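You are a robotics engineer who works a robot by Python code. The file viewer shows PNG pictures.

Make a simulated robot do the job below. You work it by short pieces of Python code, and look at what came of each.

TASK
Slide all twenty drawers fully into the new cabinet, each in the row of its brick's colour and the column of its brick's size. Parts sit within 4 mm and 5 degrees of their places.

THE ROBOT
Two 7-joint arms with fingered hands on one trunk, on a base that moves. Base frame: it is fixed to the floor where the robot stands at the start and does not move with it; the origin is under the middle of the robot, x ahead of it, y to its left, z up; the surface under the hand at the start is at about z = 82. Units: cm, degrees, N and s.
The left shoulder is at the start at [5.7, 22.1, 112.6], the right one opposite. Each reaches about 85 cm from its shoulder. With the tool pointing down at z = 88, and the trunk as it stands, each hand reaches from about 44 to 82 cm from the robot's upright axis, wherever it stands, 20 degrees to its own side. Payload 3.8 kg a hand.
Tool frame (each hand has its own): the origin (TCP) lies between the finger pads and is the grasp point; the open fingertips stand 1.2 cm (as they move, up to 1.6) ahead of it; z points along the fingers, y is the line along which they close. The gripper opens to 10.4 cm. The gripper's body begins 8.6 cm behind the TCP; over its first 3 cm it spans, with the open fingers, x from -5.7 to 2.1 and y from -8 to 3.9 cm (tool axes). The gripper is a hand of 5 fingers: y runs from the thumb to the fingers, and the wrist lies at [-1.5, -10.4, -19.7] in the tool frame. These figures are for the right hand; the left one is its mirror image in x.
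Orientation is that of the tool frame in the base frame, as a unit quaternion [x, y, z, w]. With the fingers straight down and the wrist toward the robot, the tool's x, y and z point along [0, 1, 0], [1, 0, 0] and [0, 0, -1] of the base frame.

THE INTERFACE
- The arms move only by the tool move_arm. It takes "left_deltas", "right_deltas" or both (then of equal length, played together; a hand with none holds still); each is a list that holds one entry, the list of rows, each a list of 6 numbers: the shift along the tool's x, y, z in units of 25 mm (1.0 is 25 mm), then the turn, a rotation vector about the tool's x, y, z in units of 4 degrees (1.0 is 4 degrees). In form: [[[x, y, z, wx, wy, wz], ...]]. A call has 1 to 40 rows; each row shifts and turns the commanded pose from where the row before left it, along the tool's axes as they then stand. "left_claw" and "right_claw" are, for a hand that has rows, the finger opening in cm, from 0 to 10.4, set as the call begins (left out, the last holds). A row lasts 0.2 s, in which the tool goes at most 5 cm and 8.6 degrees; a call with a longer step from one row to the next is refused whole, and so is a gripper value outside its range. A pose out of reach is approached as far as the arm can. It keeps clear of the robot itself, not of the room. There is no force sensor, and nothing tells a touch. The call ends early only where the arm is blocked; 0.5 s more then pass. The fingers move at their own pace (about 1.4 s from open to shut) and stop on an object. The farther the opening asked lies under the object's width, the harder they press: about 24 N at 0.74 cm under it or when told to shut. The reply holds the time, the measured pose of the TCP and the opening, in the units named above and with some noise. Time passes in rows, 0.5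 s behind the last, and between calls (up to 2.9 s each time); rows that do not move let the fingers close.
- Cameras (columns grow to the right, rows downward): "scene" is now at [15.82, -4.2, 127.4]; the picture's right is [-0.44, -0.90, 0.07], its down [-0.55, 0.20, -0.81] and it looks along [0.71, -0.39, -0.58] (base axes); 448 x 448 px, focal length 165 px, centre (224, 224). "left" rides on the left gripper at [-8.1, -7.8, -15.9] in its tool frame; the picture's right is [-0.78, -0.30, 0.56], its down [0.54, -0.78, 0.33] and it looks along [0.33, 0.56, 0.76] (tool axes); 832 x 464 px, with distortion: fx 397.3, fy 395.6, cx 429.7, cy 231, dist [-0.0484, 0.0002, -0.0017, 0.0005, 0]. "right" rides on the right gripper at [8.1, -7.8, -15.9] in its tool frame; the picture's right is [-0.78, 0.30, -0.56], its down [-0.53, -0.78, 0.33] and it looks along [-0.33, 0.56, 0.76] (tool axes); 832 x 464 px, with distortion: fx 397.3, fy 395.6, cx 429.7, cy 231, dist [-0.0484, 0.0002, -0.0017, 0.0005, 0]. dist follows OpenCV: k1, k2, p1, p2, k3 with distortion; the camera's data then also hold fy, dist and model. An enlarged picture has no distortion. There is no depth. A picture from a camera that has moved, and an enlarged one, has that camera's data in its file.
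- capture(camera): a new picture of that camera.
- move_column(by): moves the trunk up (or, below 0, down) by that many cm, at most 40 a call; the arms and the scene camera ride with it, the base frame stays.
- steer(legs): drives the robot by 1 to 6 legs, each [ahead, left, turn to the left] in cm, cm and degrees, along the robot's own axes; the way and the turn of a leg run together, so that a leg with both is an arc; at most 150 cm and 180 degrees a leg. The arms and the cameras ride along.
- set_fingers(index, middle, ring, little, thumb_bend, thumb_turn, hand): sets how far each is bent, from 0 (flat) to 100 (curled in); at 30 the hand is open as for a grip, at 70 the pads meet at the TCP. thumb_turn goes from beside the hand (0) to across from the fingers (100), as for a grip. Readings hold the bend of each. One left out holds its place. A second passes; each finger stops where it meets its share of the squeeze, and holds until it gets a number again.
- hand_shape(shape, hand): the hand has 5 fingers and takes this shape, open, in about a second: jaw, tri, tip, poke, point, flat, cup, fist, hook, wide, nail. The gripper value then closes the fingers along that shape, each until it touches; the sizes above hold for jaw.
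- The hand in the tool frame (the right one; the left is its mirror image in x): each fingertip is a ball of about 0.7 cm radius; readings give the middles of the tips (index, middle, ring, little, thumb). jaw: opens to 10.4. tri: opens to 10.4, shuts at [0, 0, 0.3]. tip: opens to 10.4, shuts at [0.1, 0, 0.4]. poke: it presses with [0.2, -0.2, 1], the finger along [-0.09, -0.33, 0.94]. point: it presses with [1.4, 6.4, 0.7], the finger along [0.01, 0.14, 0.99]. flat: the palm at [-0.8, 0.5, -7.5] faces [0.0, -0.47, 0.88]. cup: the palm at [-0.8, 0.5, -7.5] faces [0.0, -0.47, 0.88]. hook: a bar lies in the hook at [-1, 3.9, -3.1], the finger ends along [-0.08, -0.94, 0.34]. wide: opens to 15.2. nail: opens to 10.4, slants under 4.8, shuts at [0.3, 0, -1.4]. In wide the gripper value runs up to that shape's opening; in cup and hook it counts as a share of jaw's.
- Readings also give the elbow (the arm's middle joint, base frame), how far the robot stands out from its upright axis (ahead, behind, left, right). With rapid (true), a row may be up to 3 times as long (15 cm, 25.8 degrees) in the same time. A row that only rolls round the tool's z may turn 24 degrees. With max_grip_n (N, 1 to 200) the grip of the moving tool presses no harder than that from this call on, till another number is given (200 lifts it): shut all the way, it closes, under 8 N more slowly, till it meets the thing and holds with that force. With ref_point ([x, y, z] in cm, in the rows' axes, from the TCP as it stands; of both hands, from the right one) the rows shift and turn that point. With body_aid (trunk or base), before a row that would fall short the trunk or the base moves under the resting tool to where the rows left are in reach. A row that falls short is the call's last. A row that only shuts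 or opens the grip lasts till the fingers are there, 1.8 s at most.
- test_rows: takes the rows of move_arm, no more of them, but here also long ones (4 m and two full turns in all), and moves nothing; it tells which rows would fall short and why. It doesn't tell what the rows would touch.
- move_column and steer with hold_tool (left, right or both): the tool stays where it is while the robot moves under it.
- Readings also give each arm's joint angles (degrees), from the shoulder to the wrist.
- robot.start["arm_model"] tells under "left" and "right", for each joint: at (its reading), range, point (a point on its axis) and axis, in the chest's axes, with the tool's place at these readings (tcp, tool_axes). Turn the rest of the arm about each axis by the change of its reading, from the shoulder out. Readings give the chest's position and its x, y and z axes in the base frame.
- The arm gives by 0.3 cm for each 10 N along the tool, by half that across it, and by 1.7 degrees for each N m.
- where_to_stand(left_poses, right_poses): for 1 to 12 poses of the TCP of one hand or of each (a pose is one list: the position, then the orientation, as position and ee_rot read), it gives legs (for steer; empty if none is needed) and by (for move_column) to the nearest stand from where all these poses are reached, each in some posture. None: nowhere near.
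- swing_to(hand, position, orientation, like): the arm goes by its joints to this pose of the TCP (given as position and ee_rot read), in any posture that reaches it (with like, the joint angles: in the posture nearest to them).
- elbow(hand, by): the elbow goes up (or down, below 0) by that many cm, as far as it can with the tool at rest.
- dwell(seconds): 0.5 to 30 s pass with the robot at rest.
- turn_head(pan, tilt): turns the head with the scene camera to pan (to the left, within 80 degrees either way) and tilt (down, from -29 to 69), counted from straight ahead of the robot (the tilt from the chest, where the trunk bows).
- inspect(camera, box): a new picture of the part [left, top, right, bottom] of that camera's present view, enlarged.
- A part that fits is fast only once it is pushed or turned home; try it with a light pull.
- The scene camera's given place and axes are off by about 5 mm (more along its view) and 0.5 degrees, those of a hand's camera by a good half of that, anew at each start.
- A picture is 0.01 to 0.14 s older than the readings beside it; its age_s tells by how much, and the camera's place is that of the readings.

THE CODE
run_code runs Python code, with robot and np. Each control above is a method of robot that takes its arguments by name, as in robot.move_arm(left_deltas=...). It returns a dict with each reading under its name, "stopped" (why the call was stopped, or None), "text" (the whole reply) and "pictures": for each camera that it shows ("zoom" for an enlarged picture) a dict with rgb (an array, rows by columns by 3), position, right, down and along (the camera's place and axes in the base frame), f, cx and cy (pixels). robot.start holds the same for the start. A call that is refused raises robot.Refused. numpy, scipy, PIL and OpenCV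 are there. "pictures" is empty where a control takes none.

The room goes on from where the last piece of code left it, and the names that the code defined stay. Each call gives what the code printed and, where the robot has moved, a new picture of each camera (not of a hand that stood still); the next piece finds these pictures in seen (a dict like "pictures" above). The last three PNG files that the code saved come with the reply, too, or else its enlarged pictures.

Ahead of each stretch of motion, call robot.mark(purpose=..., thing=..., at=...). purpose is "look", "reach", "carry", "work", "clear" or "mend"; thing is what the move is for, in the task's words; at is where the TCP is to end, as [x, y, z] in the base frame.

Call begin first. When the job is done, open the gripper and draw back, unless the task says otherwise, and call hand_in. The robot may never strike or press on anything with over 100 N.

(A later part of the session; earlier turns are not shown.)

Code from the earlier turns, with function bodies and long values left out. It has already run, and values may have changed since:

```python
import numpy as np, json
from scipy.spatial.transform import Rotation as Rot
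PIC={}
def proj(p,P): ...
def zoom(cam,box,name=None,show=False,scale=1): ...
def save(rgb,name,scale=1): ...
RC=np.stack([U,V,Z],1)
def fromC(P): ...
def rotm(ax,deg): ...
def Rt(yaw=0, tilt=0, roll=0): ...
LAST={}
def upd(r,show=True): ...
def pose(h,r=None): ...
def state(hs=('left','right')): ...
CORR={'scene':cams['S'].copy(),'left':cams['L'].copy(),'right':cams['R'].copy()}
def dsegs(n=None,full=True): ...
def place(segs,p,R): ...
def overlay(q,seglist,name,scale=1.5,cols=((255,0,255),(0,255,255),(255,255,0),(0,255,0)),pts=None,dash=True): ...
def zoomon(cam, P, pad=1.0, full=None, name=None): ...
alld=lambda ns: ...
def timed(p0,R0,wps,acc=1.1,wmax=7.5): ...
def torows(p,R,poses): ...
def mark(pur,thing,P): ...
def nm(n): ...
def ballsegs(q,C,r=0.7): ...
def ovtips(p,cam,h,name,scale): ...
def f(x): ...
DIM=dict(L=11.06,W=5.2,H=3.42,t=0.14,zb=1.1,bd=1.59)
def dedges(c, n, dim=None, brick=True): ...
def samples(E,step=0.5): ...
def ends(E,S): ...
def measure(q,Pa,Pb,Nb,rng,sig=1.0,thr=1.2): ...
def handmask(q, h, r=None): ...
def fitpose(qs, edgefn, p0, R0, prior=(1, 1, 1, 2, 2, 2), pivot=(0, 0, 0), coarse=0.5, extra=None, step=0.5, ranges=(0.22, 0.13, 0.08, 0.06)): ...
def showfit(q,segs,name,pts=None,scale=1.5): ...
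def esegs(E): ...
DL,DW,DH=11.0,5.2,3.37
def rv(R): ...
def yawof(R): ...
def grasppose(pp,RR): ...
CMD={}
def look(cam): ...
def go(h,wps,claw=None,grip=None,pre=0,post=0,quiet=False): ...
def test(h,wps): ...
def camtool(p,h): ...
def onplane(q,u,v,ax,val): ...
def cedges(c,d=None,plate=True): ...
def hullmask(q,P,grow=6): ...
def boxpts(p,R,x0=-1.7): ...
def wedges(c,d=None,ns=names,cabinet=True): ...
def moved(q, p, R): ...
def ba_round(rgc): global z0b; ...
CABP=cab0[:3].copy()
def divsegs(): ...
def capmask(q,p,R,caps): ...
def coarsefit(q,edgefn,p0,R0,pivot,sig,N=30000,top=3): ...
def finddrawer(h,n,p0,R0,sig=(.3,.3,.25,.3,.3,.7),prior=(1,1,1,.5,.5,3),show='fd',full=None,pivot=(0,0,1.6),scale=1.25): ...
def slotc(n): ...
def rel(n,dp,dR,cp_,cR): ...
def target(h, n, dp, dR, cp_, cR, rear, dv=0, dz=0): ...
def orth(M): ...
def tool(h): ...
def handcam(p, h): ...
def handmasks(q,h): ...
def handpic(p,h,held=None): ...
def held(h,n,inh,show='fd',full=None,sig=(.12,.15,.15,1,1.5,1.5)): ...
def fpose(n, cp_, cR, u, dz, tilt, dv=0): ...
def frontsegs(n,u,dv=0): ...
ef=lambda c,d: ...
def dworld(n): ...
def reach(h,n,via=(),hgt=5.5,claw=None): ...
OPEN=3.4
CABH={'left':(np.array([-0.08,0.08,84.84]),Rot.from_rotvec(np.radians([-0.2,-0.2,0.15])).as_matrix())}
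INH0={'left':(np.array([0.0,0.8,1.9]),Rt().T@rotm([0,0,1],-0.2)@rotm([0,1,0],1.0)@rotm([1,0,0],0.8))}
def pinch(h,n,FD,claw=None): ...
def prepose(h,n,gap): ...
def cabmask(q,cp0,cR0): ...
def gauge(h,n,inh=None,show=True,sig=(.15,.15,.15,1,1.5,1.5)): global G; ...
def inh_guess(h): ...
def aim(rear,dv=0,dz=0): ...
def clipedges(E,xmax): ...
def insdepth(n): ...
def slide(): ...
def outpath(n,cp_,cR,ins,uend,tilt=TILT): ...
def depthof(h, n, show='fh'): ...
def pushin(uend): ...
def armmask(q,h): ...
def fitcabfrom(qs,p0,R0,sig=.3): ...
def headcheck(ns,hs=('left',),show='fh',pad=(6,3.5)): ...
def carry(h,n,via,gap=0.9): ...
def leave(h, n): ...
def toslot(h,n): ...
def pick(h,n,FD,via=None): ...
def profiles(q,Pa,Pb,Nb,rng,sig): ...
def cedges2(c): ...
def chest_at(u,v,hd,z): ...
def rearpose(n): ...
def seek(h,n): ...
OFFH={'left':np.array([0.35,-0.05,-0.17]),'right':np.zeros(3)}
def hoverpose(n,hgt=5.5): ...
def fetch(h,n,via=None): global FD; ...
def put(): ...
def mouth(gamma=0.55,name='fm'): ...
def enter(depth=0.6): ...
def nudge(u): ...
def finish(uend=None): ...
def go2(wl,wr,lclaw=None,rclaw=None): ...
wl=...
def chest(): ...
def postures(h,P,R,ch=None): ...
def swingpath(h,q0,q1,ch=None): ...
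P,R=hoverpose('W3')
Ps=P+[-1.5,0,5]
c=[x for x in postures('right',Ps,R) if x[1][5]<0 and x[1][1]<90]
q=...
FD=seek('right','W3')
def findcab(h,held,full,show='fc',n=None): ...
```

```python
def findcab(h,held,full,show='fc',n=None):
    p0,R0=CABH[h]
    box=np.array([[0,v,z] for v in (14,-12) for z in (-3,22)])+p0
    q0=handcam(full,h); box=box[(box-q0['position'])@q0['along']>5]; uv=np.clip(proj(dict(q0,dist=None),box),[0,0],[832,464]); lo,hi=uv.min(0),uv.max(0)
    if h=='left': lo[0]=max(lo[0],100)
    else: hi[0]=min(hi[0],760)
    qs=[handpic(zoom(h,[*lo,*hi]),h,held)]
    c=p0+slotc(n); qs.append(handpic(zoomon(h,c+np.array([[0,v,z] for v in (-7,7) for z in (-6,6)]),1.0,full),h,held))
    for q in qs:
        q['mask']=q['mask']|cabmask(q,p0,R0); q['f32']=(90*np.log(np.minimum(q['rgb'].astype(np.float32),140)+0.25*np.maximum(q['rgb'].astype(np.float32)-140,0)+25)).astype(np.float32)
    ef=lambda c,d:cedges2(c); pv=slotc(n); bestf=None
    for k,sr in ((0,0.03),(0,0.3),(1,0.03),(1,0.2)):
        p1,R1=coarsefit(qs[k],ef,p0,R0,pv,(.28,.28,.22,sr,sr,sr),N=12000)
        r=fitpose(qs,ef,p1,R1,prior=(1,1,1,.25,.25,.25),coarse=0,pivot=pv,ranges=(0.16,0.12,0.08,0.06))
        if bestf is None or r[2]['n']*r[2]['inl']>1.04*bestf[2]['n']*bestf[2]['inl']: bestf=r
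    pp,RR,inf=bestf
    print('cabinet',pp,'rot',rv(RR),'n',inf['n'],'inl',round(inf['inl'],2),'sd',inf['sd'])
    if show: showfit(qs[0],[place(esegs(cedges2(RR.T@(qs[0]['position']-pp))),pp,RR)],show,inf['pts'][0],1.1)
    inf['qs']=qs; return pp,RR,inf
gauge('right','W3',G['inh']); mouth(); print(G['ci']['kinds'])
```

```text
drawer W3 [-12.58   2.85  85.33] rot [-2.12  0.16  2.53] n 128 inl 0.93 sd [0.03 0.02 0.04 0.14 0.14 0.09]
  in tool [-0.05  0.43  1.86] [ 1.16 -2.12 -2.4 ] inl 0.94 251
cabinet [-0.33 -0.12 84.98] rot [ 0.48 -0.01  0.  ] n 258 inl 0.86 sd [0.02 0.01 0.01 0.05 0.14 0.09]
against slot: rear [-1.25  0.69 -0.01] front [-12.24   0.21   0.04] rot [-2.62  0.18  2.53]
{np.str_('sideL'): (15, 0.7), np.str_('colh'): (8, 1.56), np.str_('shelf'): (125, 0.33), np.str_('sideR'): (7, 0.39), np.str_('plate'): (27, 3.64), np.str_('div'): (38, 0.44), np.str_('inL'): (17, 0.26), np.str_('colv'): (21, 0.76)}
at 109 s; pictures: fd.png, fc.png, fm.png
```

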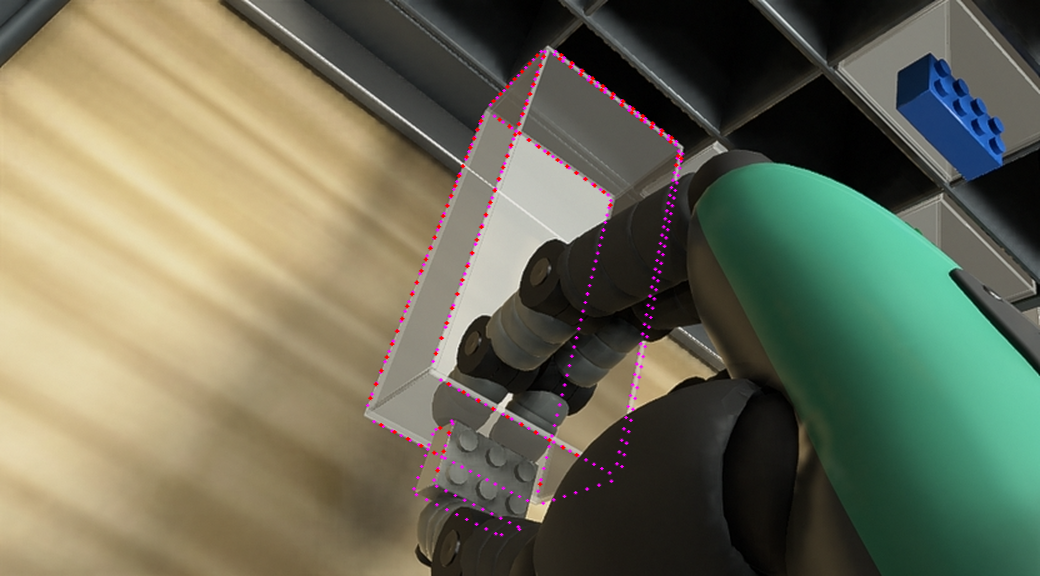

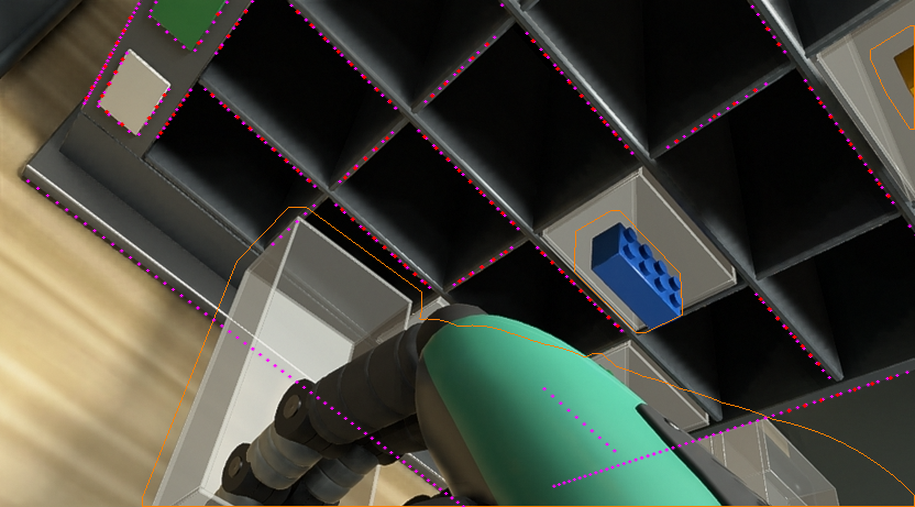

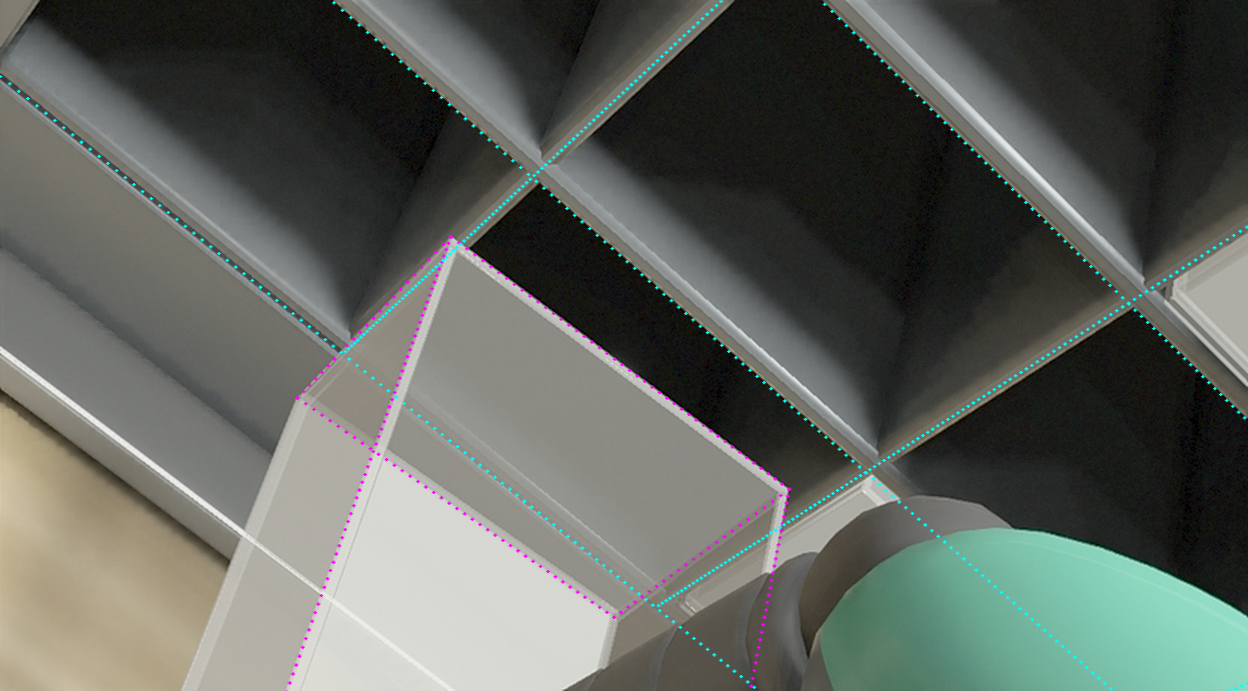

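```python
_ced3=cedges2
def cedges2(c): return [e for e in _ced3(c) if e[3] not in('plate','colh')]
CABH['right']=(np.array([-0.33,-0.08,84.98]),Rot.from_rotvec(np.radians([0.4,0,0.05])).as_matrix())
def square(gap=0.35):
    h,n=G['h'],G['n']; go(h,[(*aim(-gap),0.6)],quiet=True); gauge(h,n,G['inh'],sig=(.1,.1,.1,.6,.6,1.2),show=False); mouth(); r=G['rear']
    return abs(r[1])<0.3 and abs(r[2])<0.3 and G['ci']['inl']>0.75
if square(): put()
```

```text
drawer W3 [-11.69   2.72  85.28] rot [ 0.5  -0.   -0.03] n 127 inl 0.94 sd [0.03 0.02 0.04 0.14 0.14 0.08]
  in tool [-0.05  0.43  1.85] [ 1.18 -2.13 -2.37] inl 0.94 253
cabinet [-0.32 -0.1  84.96] rot [0.27 0.03 0.23] n 221 inl 0.92 sd [0.02 0.01 0.01 0.05 0.15 0.08]
against slot: rear [-0.36 -0.04  0.02] front [-11.35   0.01   0.02] rot [ 0.2  -0.01 -0.26]
cabinet [ 0.11 -0.12 85.04] rot [ 0.45 -0.23  0.14] n 177 inl 0.92 sd [0.02 0.01 0.01 0.05 0.18 0.09]
entered: reading err [-0.35  0.09 -0.07] (before [-0.04  0.09  0.  ] ) inl 0.89
against slot: rear [ 0.02 -0.01 -0.1 ] front [-10.98  -0.01  -0.04] rot [ 1.11  0.31 -0.01]
NOT ENTERED CLEANLY
at 111 s; pictures: scene, right, fm.png, fe.png
```

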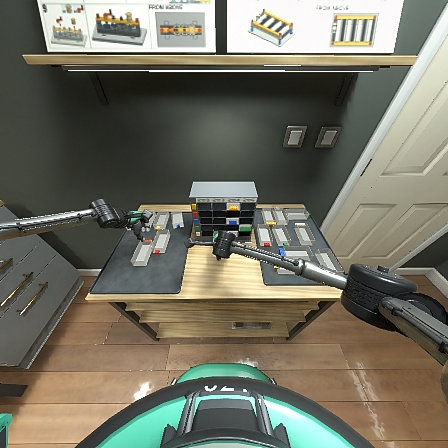

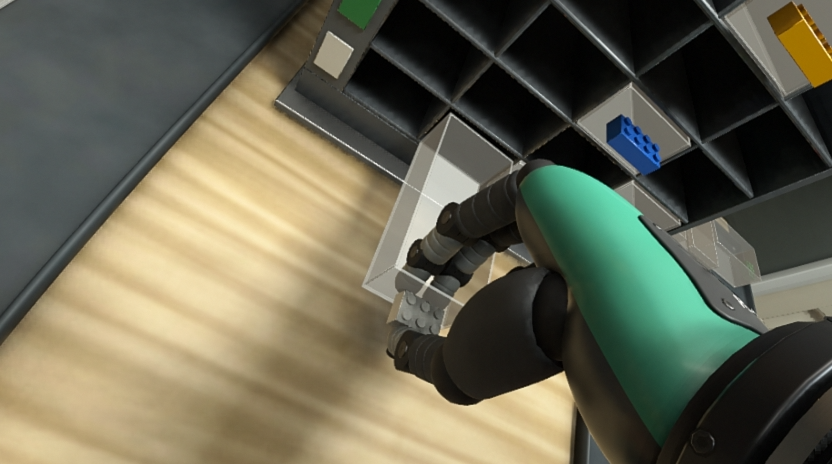

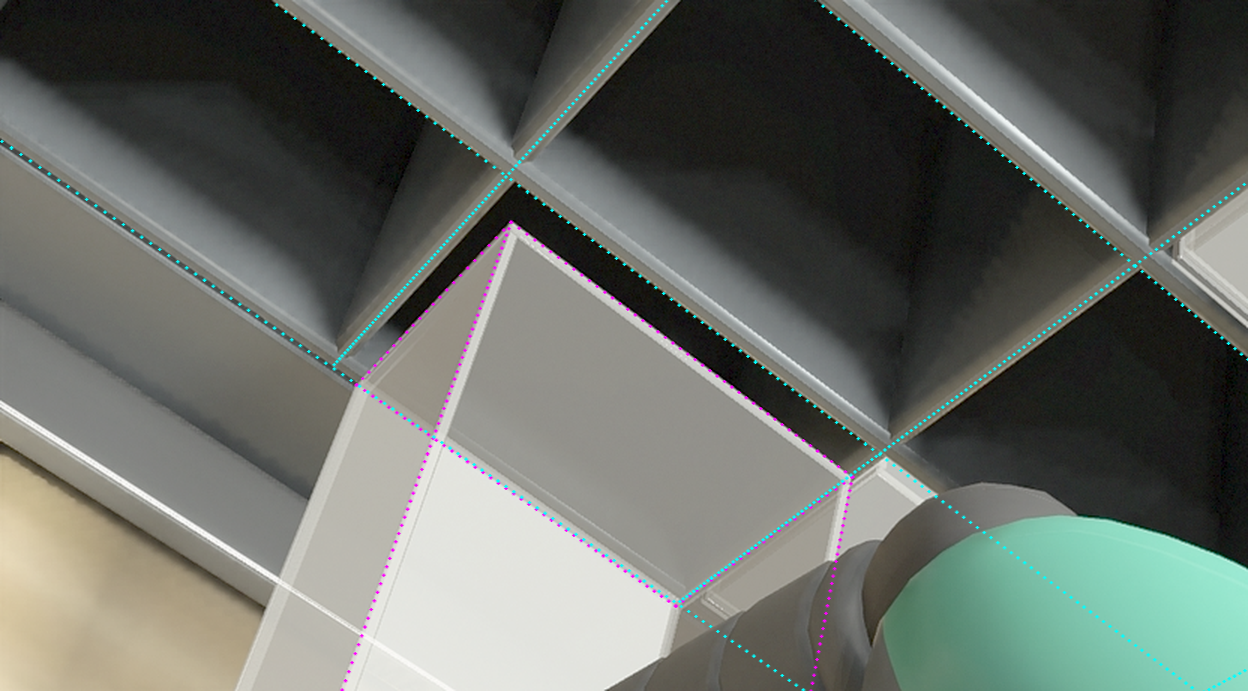

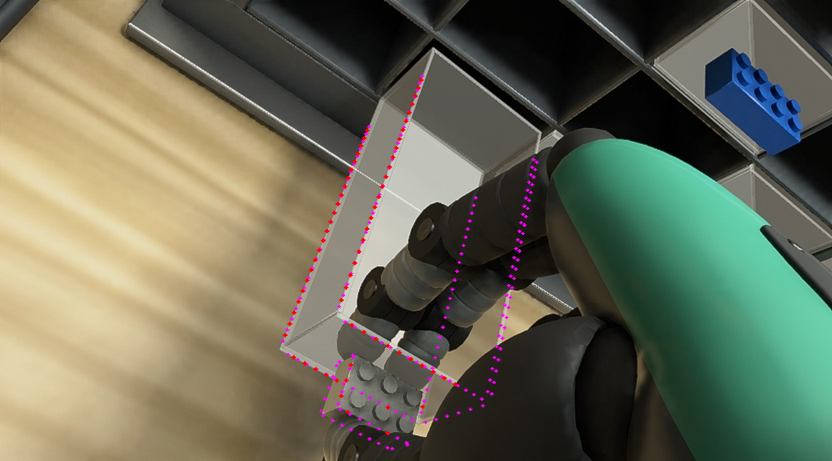

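```python
P,R=CMD['right']; mark('mend',nm('W3')+': it caught at the mouth',P+[-0.9,0,0])
go('right',[(P+[-0.9,0,0.1],R,0.5)])
gauge('right','W3',G['inh'],sig=(.12,.15,.12,1,1,1.5),show=False)
c,cR=G['c'],G['cR']
p=zoomon('right',(slotc('B4')+np.array([[x,y,z] for x in (0,-1.6) for y in (-3,3) for z in (-2.2,2.2)]))@cR.T+c,1.0,None); q=moved(handcam(p,'right'),c,cR); q['rgb']=(255*(q['rgb']/255.)**0.7).astype(np.uint8); PIC['q']=q
overlay(q,[frontsegs('B4',0),divsegs()],'t1',1.5); mouth()
```

```text
right 3 rows at [-12.17   2.63  87.24] ypr [-2.14  1.27  2.32] err [-0.08 -0.06  0.03] [-0.11 -0.16  0.02] w 1.38 q [51.2, 19.7, -77.9, 90.1, 15.8, -73.0, 76.6]
drawer W3 [-11.7    2.71  85.36] rot [ 1.27  0.33 -0.12] n 123 inl 0.97 sd [0.03 0.02 0.05 0.14 0.14 0.09]
  in tool [-0.04  0.36  1.85] [ 1.51 -1.16 -2.  ] inl 0.97 245
cabinet [-0.32 -0.03 84.92] rot [0.42 0.08 0.16] n 216 inl 0.92 sd [0.02 0.01 0.01 0.05 0.16 0.08]
against slot: rear [-0.37 -0.15  0.08] front [-11.37  -0.09   0.13] rot [ 0.84  0.26 -0.28]
at 112 s; pictures: scene, right, t1.png, fm.png
```

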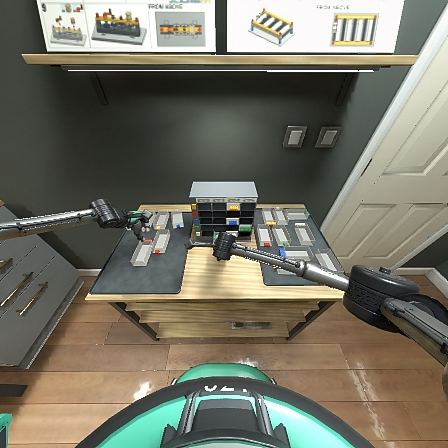

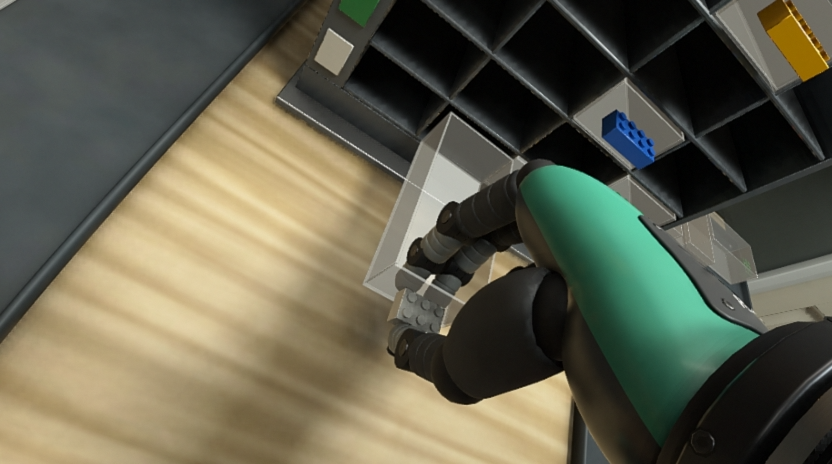

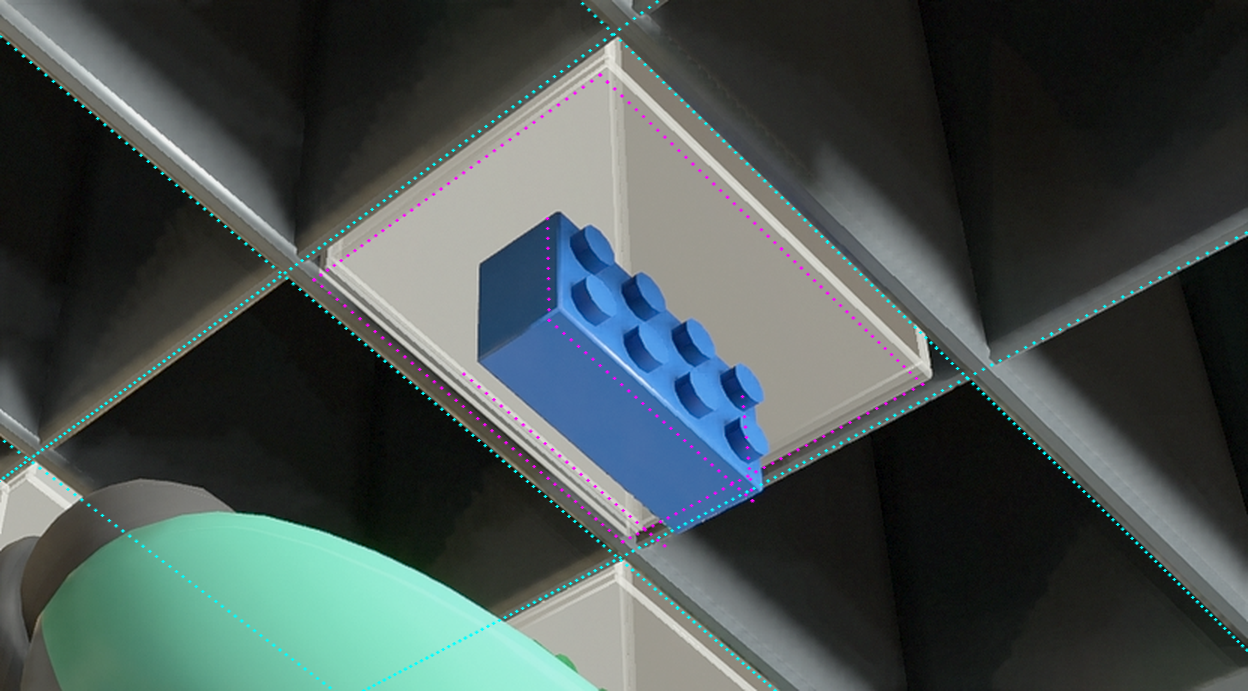

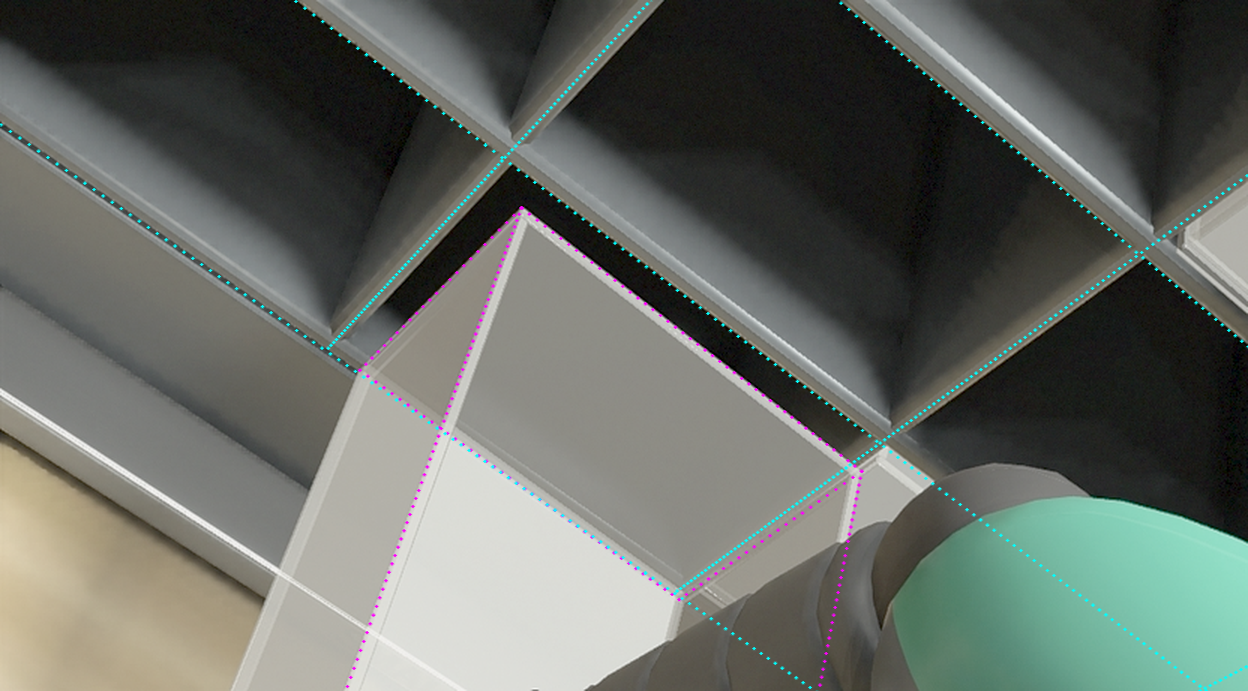

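```python
ZS=0.09
def aim(rear,dv=0,dz=0): return target(G['h'],G['n'],G['dp'],G['dR'],G['c'],G['cR'],rear,dv,dz+ZS)
def rel(n,dp,dR,cp_,cR):
    f=lambda x:cR.T@(dp+dR@np.array([x,0,DH/2])-cp_)-slotc(n)-[0,0,ZS]
    print('against slot: rear',f(DL),'front',f(0),'rot',rv(cR.T@dR)); return f(DL),f(0)
mark('carry',nm('W3'),CMD['right'][0]+[5,0,0])
put()
```

```text
cabinet [ 0.1  -0.16 85.16] rot [ 0.51 -0.34 -0.02] n 182 inl 0.93 sd [0.02 0.01 0.01 0.05 0.19 0.1 ]
entered: reading err [-0.35  0.04 -0.18] (before [-0.08 -0.06  0.03] ) inl 0.89
against slot: rear [ 0.04  0.08 -0.2 ] front [-10.96   0.08  -0.19] rot [-0.23  0.04  0.04]
NOT ENTERED CLEANLY
at 113 s; pictures: scene, right, fe.png
```

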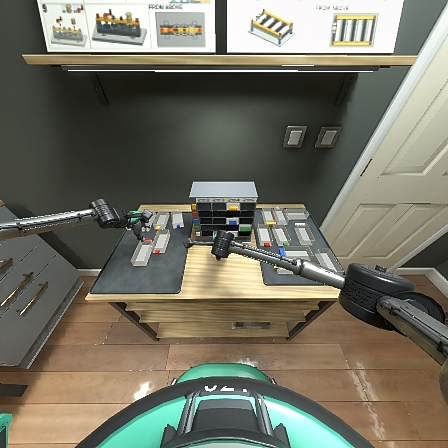

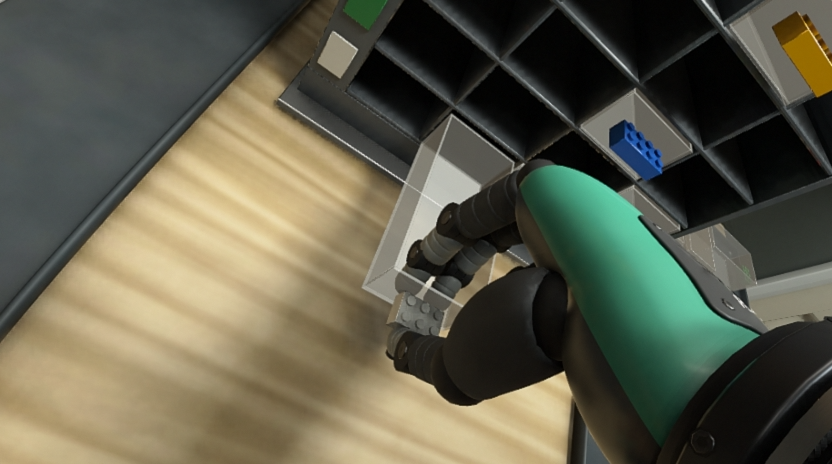

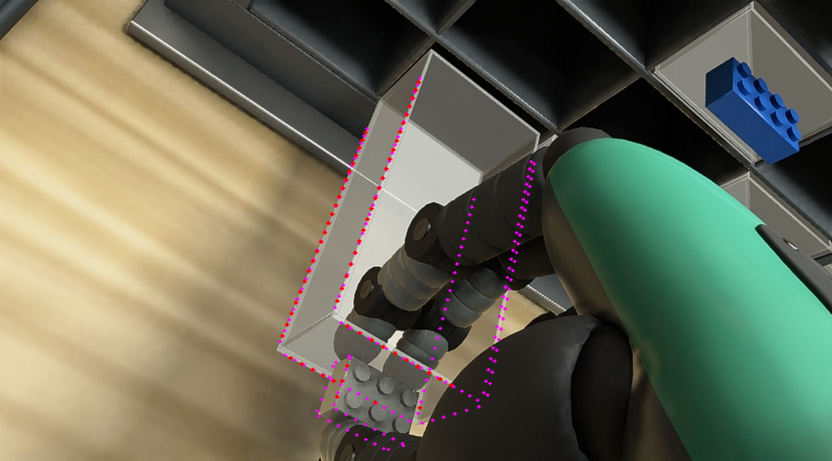

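```python
CABH_save=CABH['right']; gauge('right','W3',G['inh'],sig=(.12,.15,.12,1,1,1.5),show=False)
c,cR=G['c'],G['cR']
p=zoomon('right',(slotc('W3')+np.array([[0,y,z] for y in (1.5,3.2) for z in (-2.2,2.2)]))@cR.T+c,1.0,None); save(255*(p['rgb']/255.)**0.55,'t1',1.5)
mouth()
fl,_=look('left'); p=zoomon('left',(slotc('W3')+np.array([[x,y,z] for x in (0,-3) for y in (-3,3.2) for z in (-2.2,2.2)]))@cR.T+c,1.3,fl); save(255*(p['rgb']/255.)**0.7,'t2',1.2)
```

```text
drawer W3 [-10.9    2.77  85.33] rot [ 0.32 -0.07 -0.1 ] n 124 inl 0.93 sd [0.03 0.02 0.05 0.14 0.14 0.09]
  in tool [-0.06  0.18  1.84] [ 1.36 -1.27 -1.76] inl 0.95 246
cabinet [ 0.1  -0.16 85.16] rot [ 0.51 -0.34 -0.02] n 182 inl 0.93 sd [0.02 0.01 0.01 0.05 0.19 0.1 ]
against slot: rear [ 0.01  0.08 -0.21] front [-10.99   0.09  -0.15] rot [-0.21  0.28 -0.07]
at 113 s; pictures: t1.png, fm.png, t2.png
```

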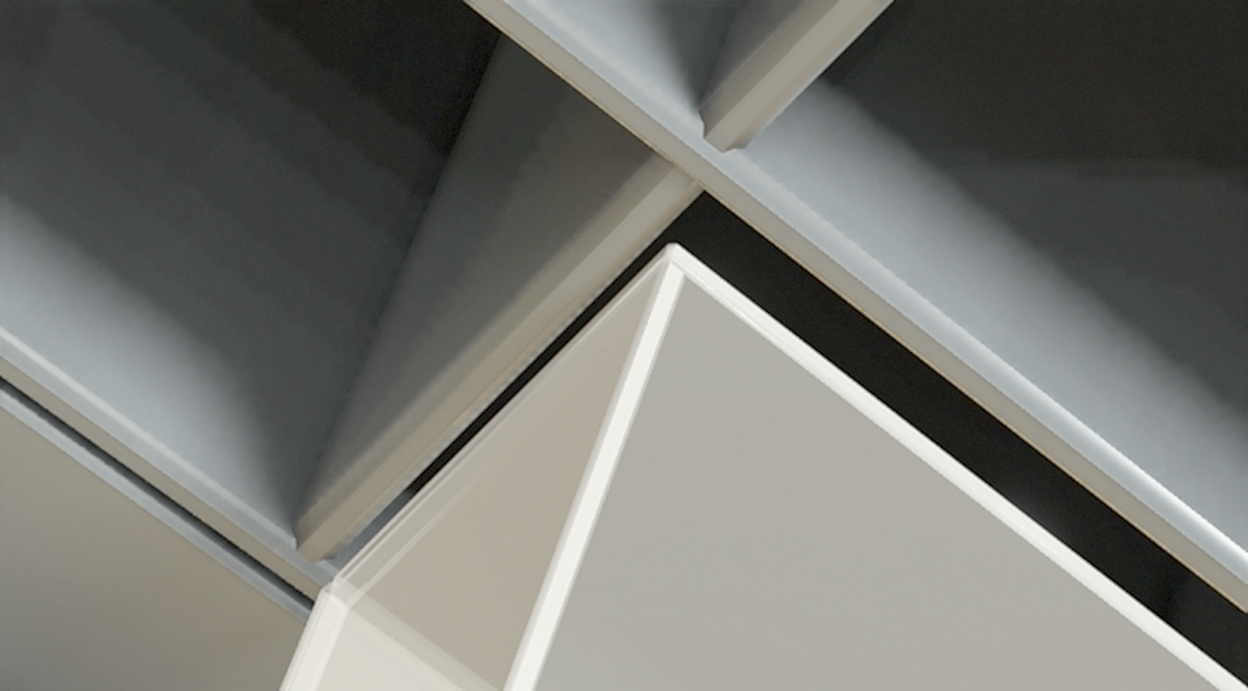

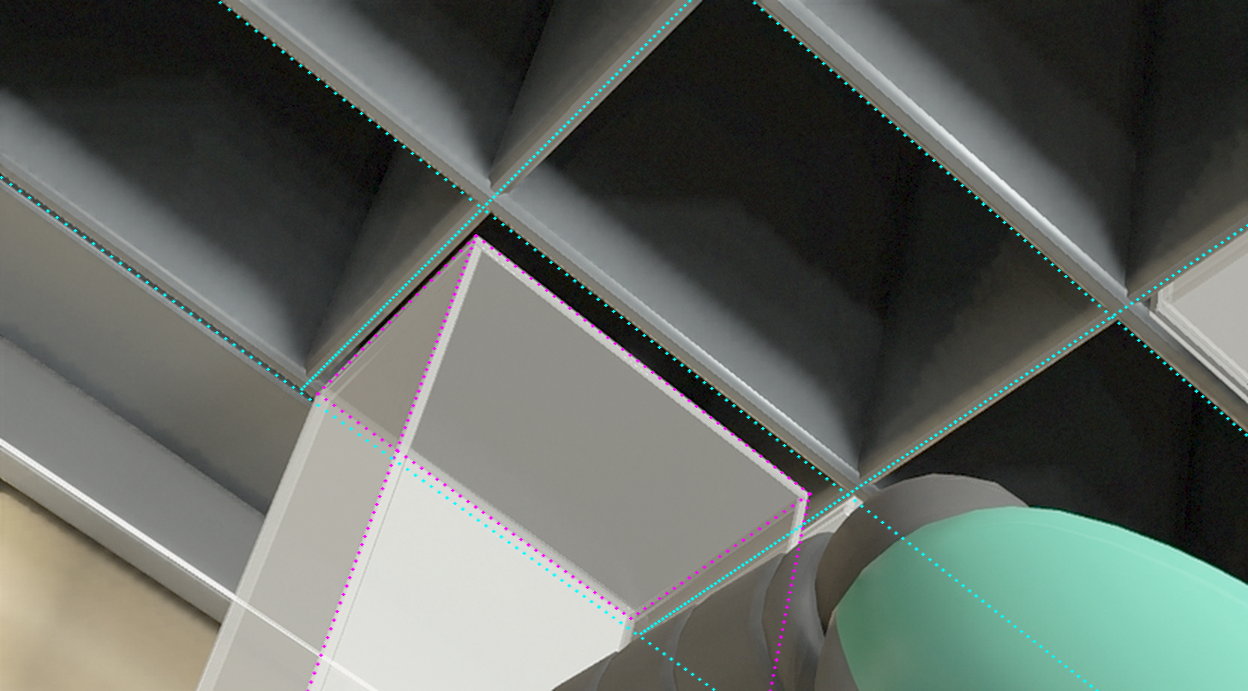

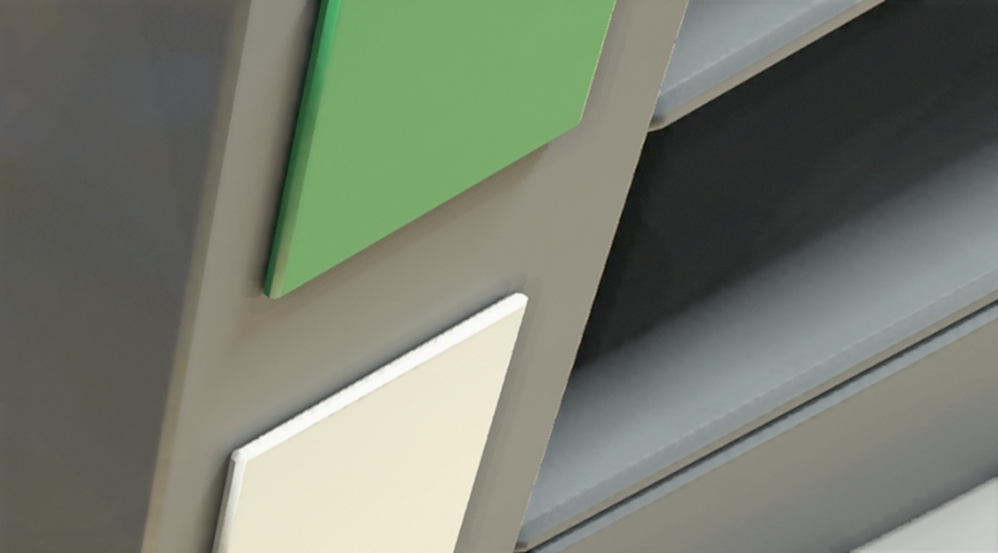

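```python
P,R=CMD['right']; mark('mend',nm('W3')+': it caught at the mouth',P+[-0.8,0,0.1])
go('right',[(P+[-1.35,0,0.12],R,0.5),(P+[-0.8,-0.03,0.12],R,0.3)])
gauge('right','W3',(G['inh'][0]+[0,0.15,0],G['inh'][1]),sig=(.12,.15,.12,1,1,1.5),show=False); mouth()
```

```text
right 5 rows at [-11.91   2.71  87.23] ypr [-1.88  1.18  1.56] err [ 0.02 -0.05 -0.06] [-0.03  0.21 -0.01] w 1.3 q [52.0, 19.1, -78.6, 89.3, 16.3, -73.3, 76.3]
drawer W3 [-11.5    2.79  85.38] rot [1.54 0.77 1.4 ] n 128 inl 0.94 sd [0.03 0.02 0.04 0.14 0.13 0.09]
  in tool [-0.01  0.38  1.92] [ 2.23 -0.04 -3.23] inl 0.95 250
cabinet [-0.27 -0.1  85.06] rot [ 0.42 -0.3   0.13] n 206 inl 0.92 sd [0.02 0.01 0.01 0.05 0.16 0.09]
against slot: rear [-0.19  0.28 -0.22] front [-11.19   0.04  -0.01] rot [1.11 1.07 1.28]
at 114 s; pictures: scene, right, fm.png
```

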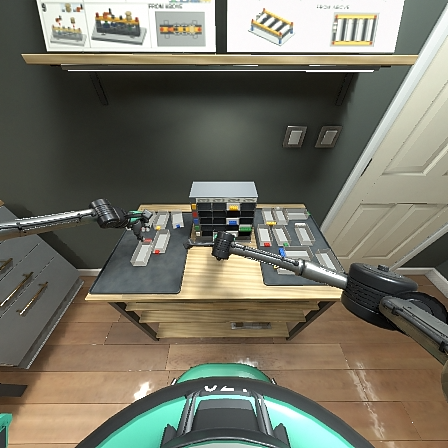

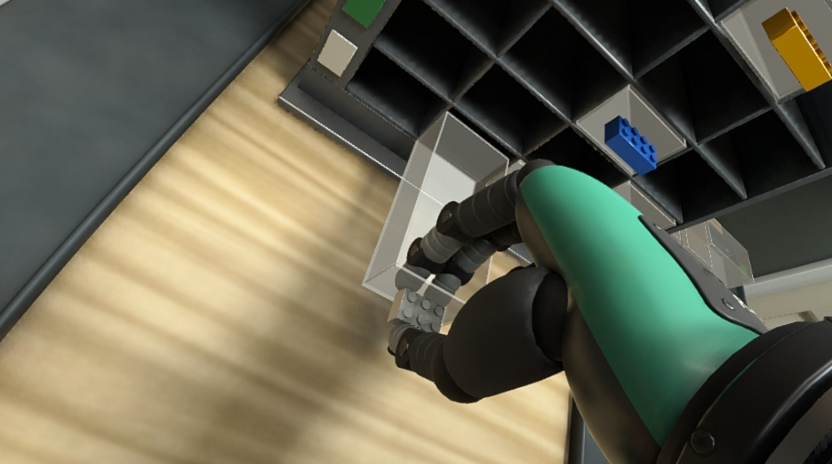

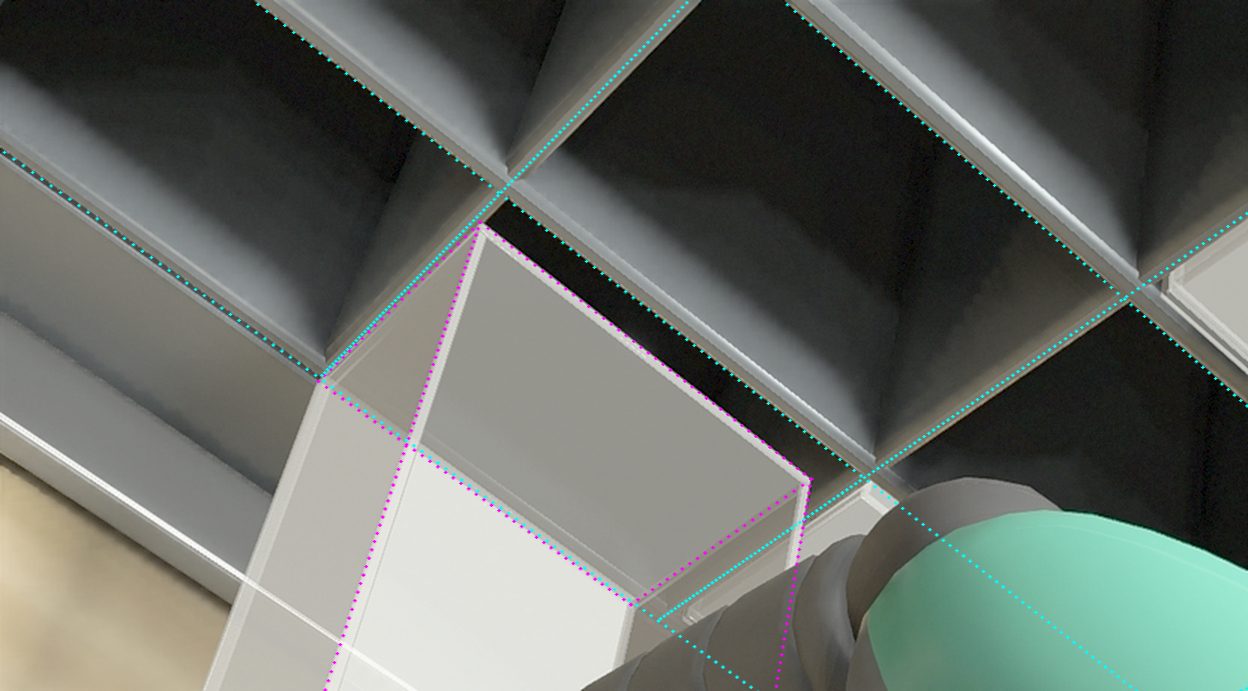

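```python
def settle(gap=0.2,tol=0.07,tries=3):
    for k in range(tries):
        r=G['rear']
        if abs(r[1])<tol and abs(r[2])<tol and r[0]>-0.5 and abs(rv(G['cR'].T@G['dR'])[0])<0.8: return True
        h,n=G['h'],G['n']; go(h,[(*aim(-max(0.16,min(gap,-r[0]-0.03))),0.6)],quiet=True); gauge(h,n,G['inh'],sig=(.1,.1,.1,.6,.6,1.2),show=False)
    r=G['rear']; return abs(r[1])<tol+0.03 and abs(r[2])<tol+0.03
mark('carry',nm('W3'),CMD['right'][0]+[5,0,0])
if settle(): put()
else: mouth()
```

```text
drawer W3 [-11.44   2.74  85.39] rot [ 0.55 -0.39  0.47] n 131 inl 0.93 sd [0.02 0.02 0.04 0.14 0.13 0.08]
  in tool [0.01 0.37 1.91] [ 2.16  0.08 -3.58] inl 0.94 258
cabinet [-0.31 -0.15 85.  ] rot [ 0.32 -0.14 -0.05] n 195 inl 0.99 sd [0.02 0.01 0.01 0.05 0.17 0.09]
against slot: rear [-0.14  0.13  0.08] front [-11.14   0.03   0.04] rot [ 0.21 -0.22  0.54]
drawer W3 [-11.47   2.7   85.37] rot [ 0.35 -0.12 -0.04] n 131 inl 0.92 sd [0.02 0.02 0.04 0.14 0.13 0.09]
  in tool [0.01 0.37 1.91] [ 2.18  0.09 -3.61] inl 0.94 256
cabinet [-0.3  -0.06 85.06] rot [ 0.51 -0.24  0.21] n 195 inl 0.99 sd [0.02 0.01 0.01 0.05 0.17 0.09]
against slot: rear [-0.15 -0.08 -0.06] front [-11.15  -0.03  -0.04] rot [-0.18  0.11 -0.24]
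drawer W3 [-11.48   2.74  85.41] rot [ 0.53 -0.23  0.18] n 133 inl 0.91 sd [0.02 0.02 0.04 0.14 0.13 0.09]
  in tool [0.   0.37 1.91] [ 2.18  0.1  -3.6 ] inl 0.93 256
cabinet [-0.29  0.01 85.1 ] rot [ 0.61 -0.25  0.34] n 197 inl 0.98 sd [0.02 0.01 0.01 0.05 0.18 0.1 ]
against slot: rear [-0.16 -0.08 -0.06] front [-11.16  -0.05  -0.06] rot [-0.1   0.   -0.13]
cabinet [-0.29 -0.11 85.1 ] rot [ 0.27 -0.37  0.03] n 196 inl 0.98 sd [0.02 0.01 0.01 0.05 0.17 0.1 ]
entered: reading err [ 0.1   0.15 -0.13] (before [ 0.05 -0.07 -0.11] ) inl 0.91
against slot: rear [0.58 0.1  0.1 ] front [-10.42   0.07   0.07] rot [ 0.23 -0.17  0.18]
right 5 rows at [-6.82  2.86 87.25] ypr [-3.22  2.41  0.76] err [-0.03  0.04 -0.08] [ 0.16 -0.02  0.08] w 1.28 q [55.4, 13.6, -78.0, 76.6, 17.8, -68.5, 73.5]
right 17 rows at [-5.05  2.77 85.85] ypr [ 0.01 41.41  0.16] err [-0.02  0.04 -0.01] [-0.15 -0.04  0.09] w 3.31 q [46.8, 13.8, -90.8, 72.8, -37.6, -64.6, 109.0]
cabinet (head) [-0.4   0.09 84.73] [ 0.03 -0.19  0.2 ] inl 0.94 509
  W3 front at u=-0.10 (edge 23.8)
at 123 s; pictures: scene, right, fe.png, fh.png
```

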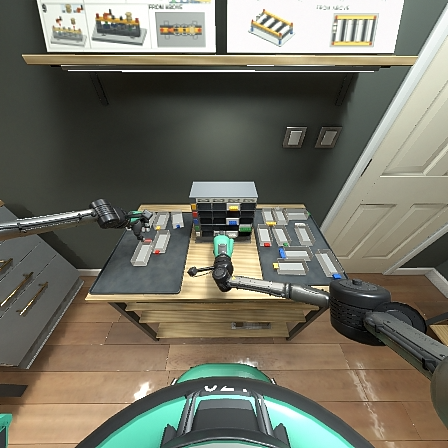

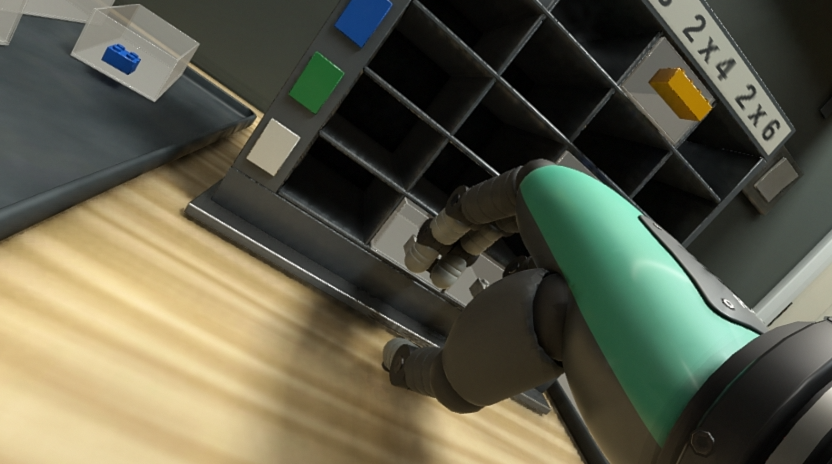

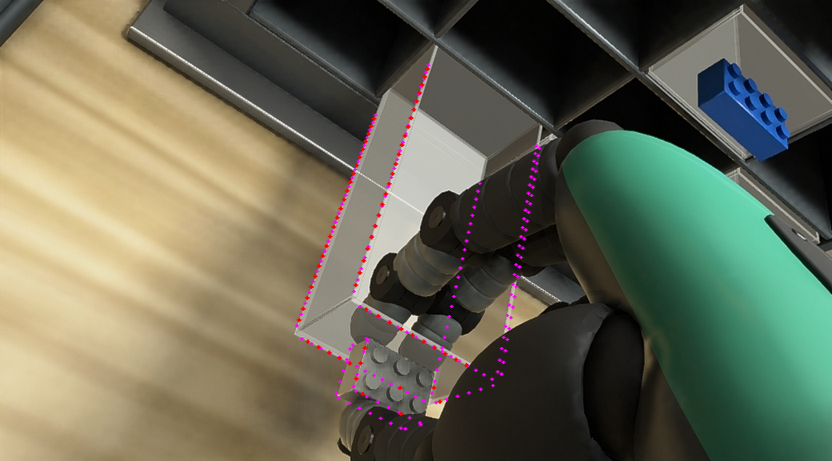

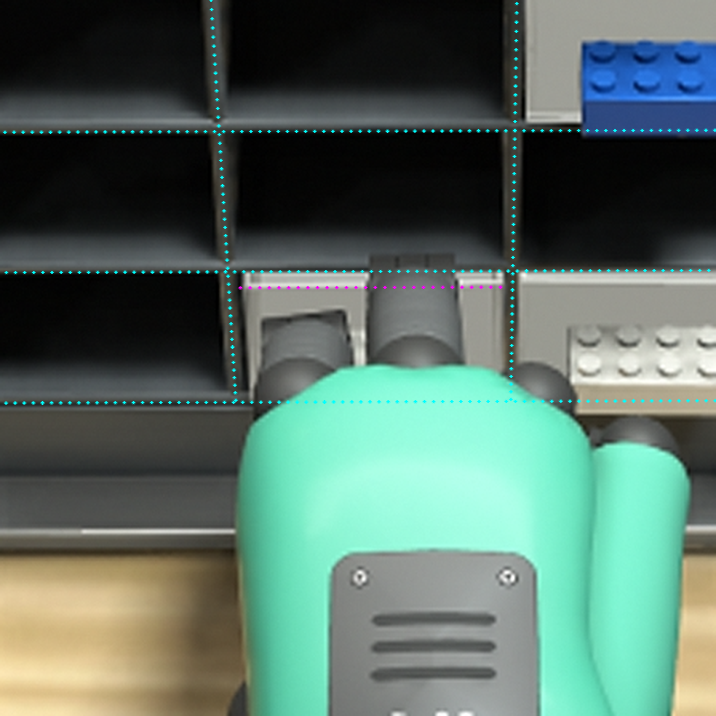

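```python
nudge(-0.10)
PIT,YAW=8.0,6.0
def cornerpose(h,n,c,cR,d,a,b,k=1.0,kp=None):
    # drawer pose with its leading rear bottom corner d inside the mouth, a from the side wall, b over the floor
    s=1 if h=='left' else -1; Rd=rotm([0,0,1],-s*YAW*k)@rotm([0,1,0],-PIT*(k if kp is None else kp))
    C=slotc(n)+[d,s*(2.7-a),-DH/2+b]; return c+cR@(C-Rd@np.array([DL,s*DW/2,0])),cR@Rd
def prepose(h,n,gap):
    d,Rd=cornerpose(h,n,*CABH[h],-gap,0.28,0.28); Rt_=Rd@INH0[h][1].T; return d-Rt_@INH0[h][0],Rt_
def carry(h,n,via,gap=0.85):
    P,R=prepose(h,n,gap); w=list(via)+[(P+[-2.4,0,0.2],R,3.5,2.2),(P,R,1.2)]
    if not test(h,w): return False
    mark('carry',nm(n),P+[6,0,1.5]); return go(h,w)
def cornerof(h,n,dp,dR,c,cR):
    s=1 if h=='left' else -1; C=cR.T@(dp+dR@np.array([DL,s*DW/2,0])-c)-slotc(n); return np.array([C[0],2.7-s*C[1],C[2]+DH/2])
def gauge(h,n,inh=None,show=True,sig=(.15,.15,.15,1,1.5,1.5)):
    global G
    full,_=look(h); dp,dR,inh=held(h,n,inh or INH0[h],full=full,show='fd' if show else None,sig=sig)
    c,cR,ci=findcab(h,(dp,dR),full,n=n,show='fc' if show else None); k=cornerof(h,n,dp,dR,c,cR)
    print('leading corner (depth, from wall, over floor)',k,'rot',rv(cR.T@dR))
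    G=dict(h=h,n=n,dp=dp,dR=dR,inh=inh,c=c,cR=cR,corner=k,ci=ci); return G
def handfor(dp2,dR2):
    Rr=dR2@G['dR'].T; p,R=G['cmd']; return dp2+Rr@(p-G['dp']),Rr@R
def enter(depth=1.0):
    h,n=G['h'],G['n']; G['cmd']=CMD[h]; e0=pose(h)[0]-CMD[h][0]
    f=lambda *a,**k:handfor(*cornerpose(h,n,G['c'],G['cR'],*a,**k))
    P0,R0=CMD[h]; first=f(max(-0.25,min(-0.1,G['corner'][0]+0.1)),0.28,0.28)
    poses=timed(P0,R0,[(*first,0.5)])+[f(0.05,0.27,0.27),f(0.27,0.25,0.25),f(0.30,0.08,0.09),f(0.31,-0.08,-0.06),f(0.40,-0.08,-0.06,0.75),f(0.55,-0.08,-0.06,0.45),f(0.75,-0.05,-0.04,0.15),f(depth,0.03,0.03,0)]
    fin=[f(x,0.1,0.09,0) for x in (depth,DL)]
    upd(robot.move_arm(**{h+'_deltas':[torows(P0,R0,poses)]})); CMD[h]=poses[-1]
    if LAST.get('stopped'): CMD[h]=None; return False
    e=pose(h)[0]-CMD[h][0]; full,_=look(h); p,R=tool(h); dp0,dR0=p+R@G['inh'][0],R@G['inh'][1]
    c,cR,ci=findcab(h,(dp0,dR0),full,n=n,show=None)
    q=handpic(zoomon(h,place(dsegs(n),dp0,dR0),1.15,full),h)
    ef=lambda cc,d:clipedges(dedges(cc,n,d),DL-depth-1.0)
    a,b=coarsefit(q,ef,dp0,dR0,(0,0,1.6),(.08,.15,.08,.5,.8,1.0),N=12000)
    dp,dR,inf=fitpose([q],ef,a,b,prior=(.1,.1,.1,.5,.5,.5),coarse=0,pivot=(0,0,1.6),ranges=(0.1,0.06),step=0.4)
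    print('entered: reading err',e,'(before',e0,') inl',round(inf['inl'],2)); r=rel(n,dp,dR,c,cR)
    q2=dict(q);q2['mask']=None; showfit(q2,[place(esegs(ef(dR.T@(q['position']-dp),DIM)),dp,dR)],'fe',inf['pts'][0],1.0)
    G.update(fin=fin,depth=depth,c2=c,cR2=cR)
    return abs(r[0][0]-depth)<0.3 and abs(r[0][1])<0.25 and abs(r[0][2])<0.3
def pinch(h,n,FD,claw=None,off=(0,0,0),pose_=None):
    P,R=pose_ or grasppose(*FD); P=P+FD[1]@np.array(off,float)
    mark('reach',nm(n),P)
    if not go(h,[(P+[0,0,3.6],R,1.5,1.2),(P,R,1.2)],claw=claw,quiet=True): return False
    e=pose(h)[0]-P
    go(h,[],claw=0,grip=GRIP,pre=1,quiet=True); w=LAST[h+'_width']; print('pinch: err',e,'width',w,LAST[h+'_fingertips'][0],LAST[h+'_fingertips'][1],LAST[h+'_fingertips'][4])
    return 1.1<w<1.95
GRIP=14
def pick(h,n,FD,via=None,**kw):
    if FD is None or not pinch(h,n,FD,**kw): print('PINCH FAILED'); return
    if carry(h,n,via or toslot(h,n)): return gauge(h,n,inh_guess(h),sig=(.2,.2,.25,1.5,2,2.2))
INH0['right']=(np.array([-0.03,0.6,1.88]),Rt().T@rotm([0,0,1],1.0)@rotm([0,1,0],1.2)@rotm([1,0,0],-0.8))
FD=reach('right','B3',leave('right','B3'),claw=2.7)
if pick('right','B3',FD,off=(0.15,0,0.12)): mouth()
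```

```text
cabinet (head) [-0.41  0.09 84.72] [ 0.03 -0.19  0.2 ] inl 0.94 509
  W3 front at u=0.00 (edge 22.0)
right 19 rows at [-19.77 -42.29  89.75] ypr [2.01 0.07 0.09] err [-0.08 -0.15  0.02] [ 0.1  -0.06 -0.01] w 2.58 q [53.8, 89.9, -84.1, 106.2, 56.2, -25.5, 35.4]
drawer B3 [-18.91 -42.03  82.37] rot [-0.05 -0.09  1.92] n 150 inl 0.96 sd [0.02 0.01 0.03 0.12 0.11 0.08]
   against the map [0.12 0.14 0.19] -0.1
pinch: err [-0.02 -0.03 -0.05] width 1.44 [0.9, 1.34, 0.34] [-0.88, 1.33, 0.38] [0.0, -1.52, 0.34]
right 19 rows at [-13.27   1.74  93.52] ypr [4.79 8.98 1.42] err [-0.1   0.1  -0.05] [ 0.03  0.25 -0.16] w 1.46 q [59.0, 28.3, -83.7, 105.3, 15.4, -73.9, 78.5]
drawer B3 [-12.3    1.62  91.71] rot [ 2.48 -6.84  4.6 ] n 124 inl 0.91 sd [0.04 0.02 0.04 0.14 0.14 0.09]
  in tool [-0.14  0.55  1.97] [2.29 0.76 0.56] inl 0.95 247
cabinet [-0.23 -0.03 85.09] rot [ 0.3  -0.46  0.19] n 463 inl 0.84 sd [0.01 0.01 0.01 0.03 0.13 0.13]
leading corner (depth, from wall, over floor) [-0.92 -0.19 -0.21] rot [ 2.16 -6.35  4.41]
at 135 s; pictures: scene, right, fd.png, fc.png, fm.png
```

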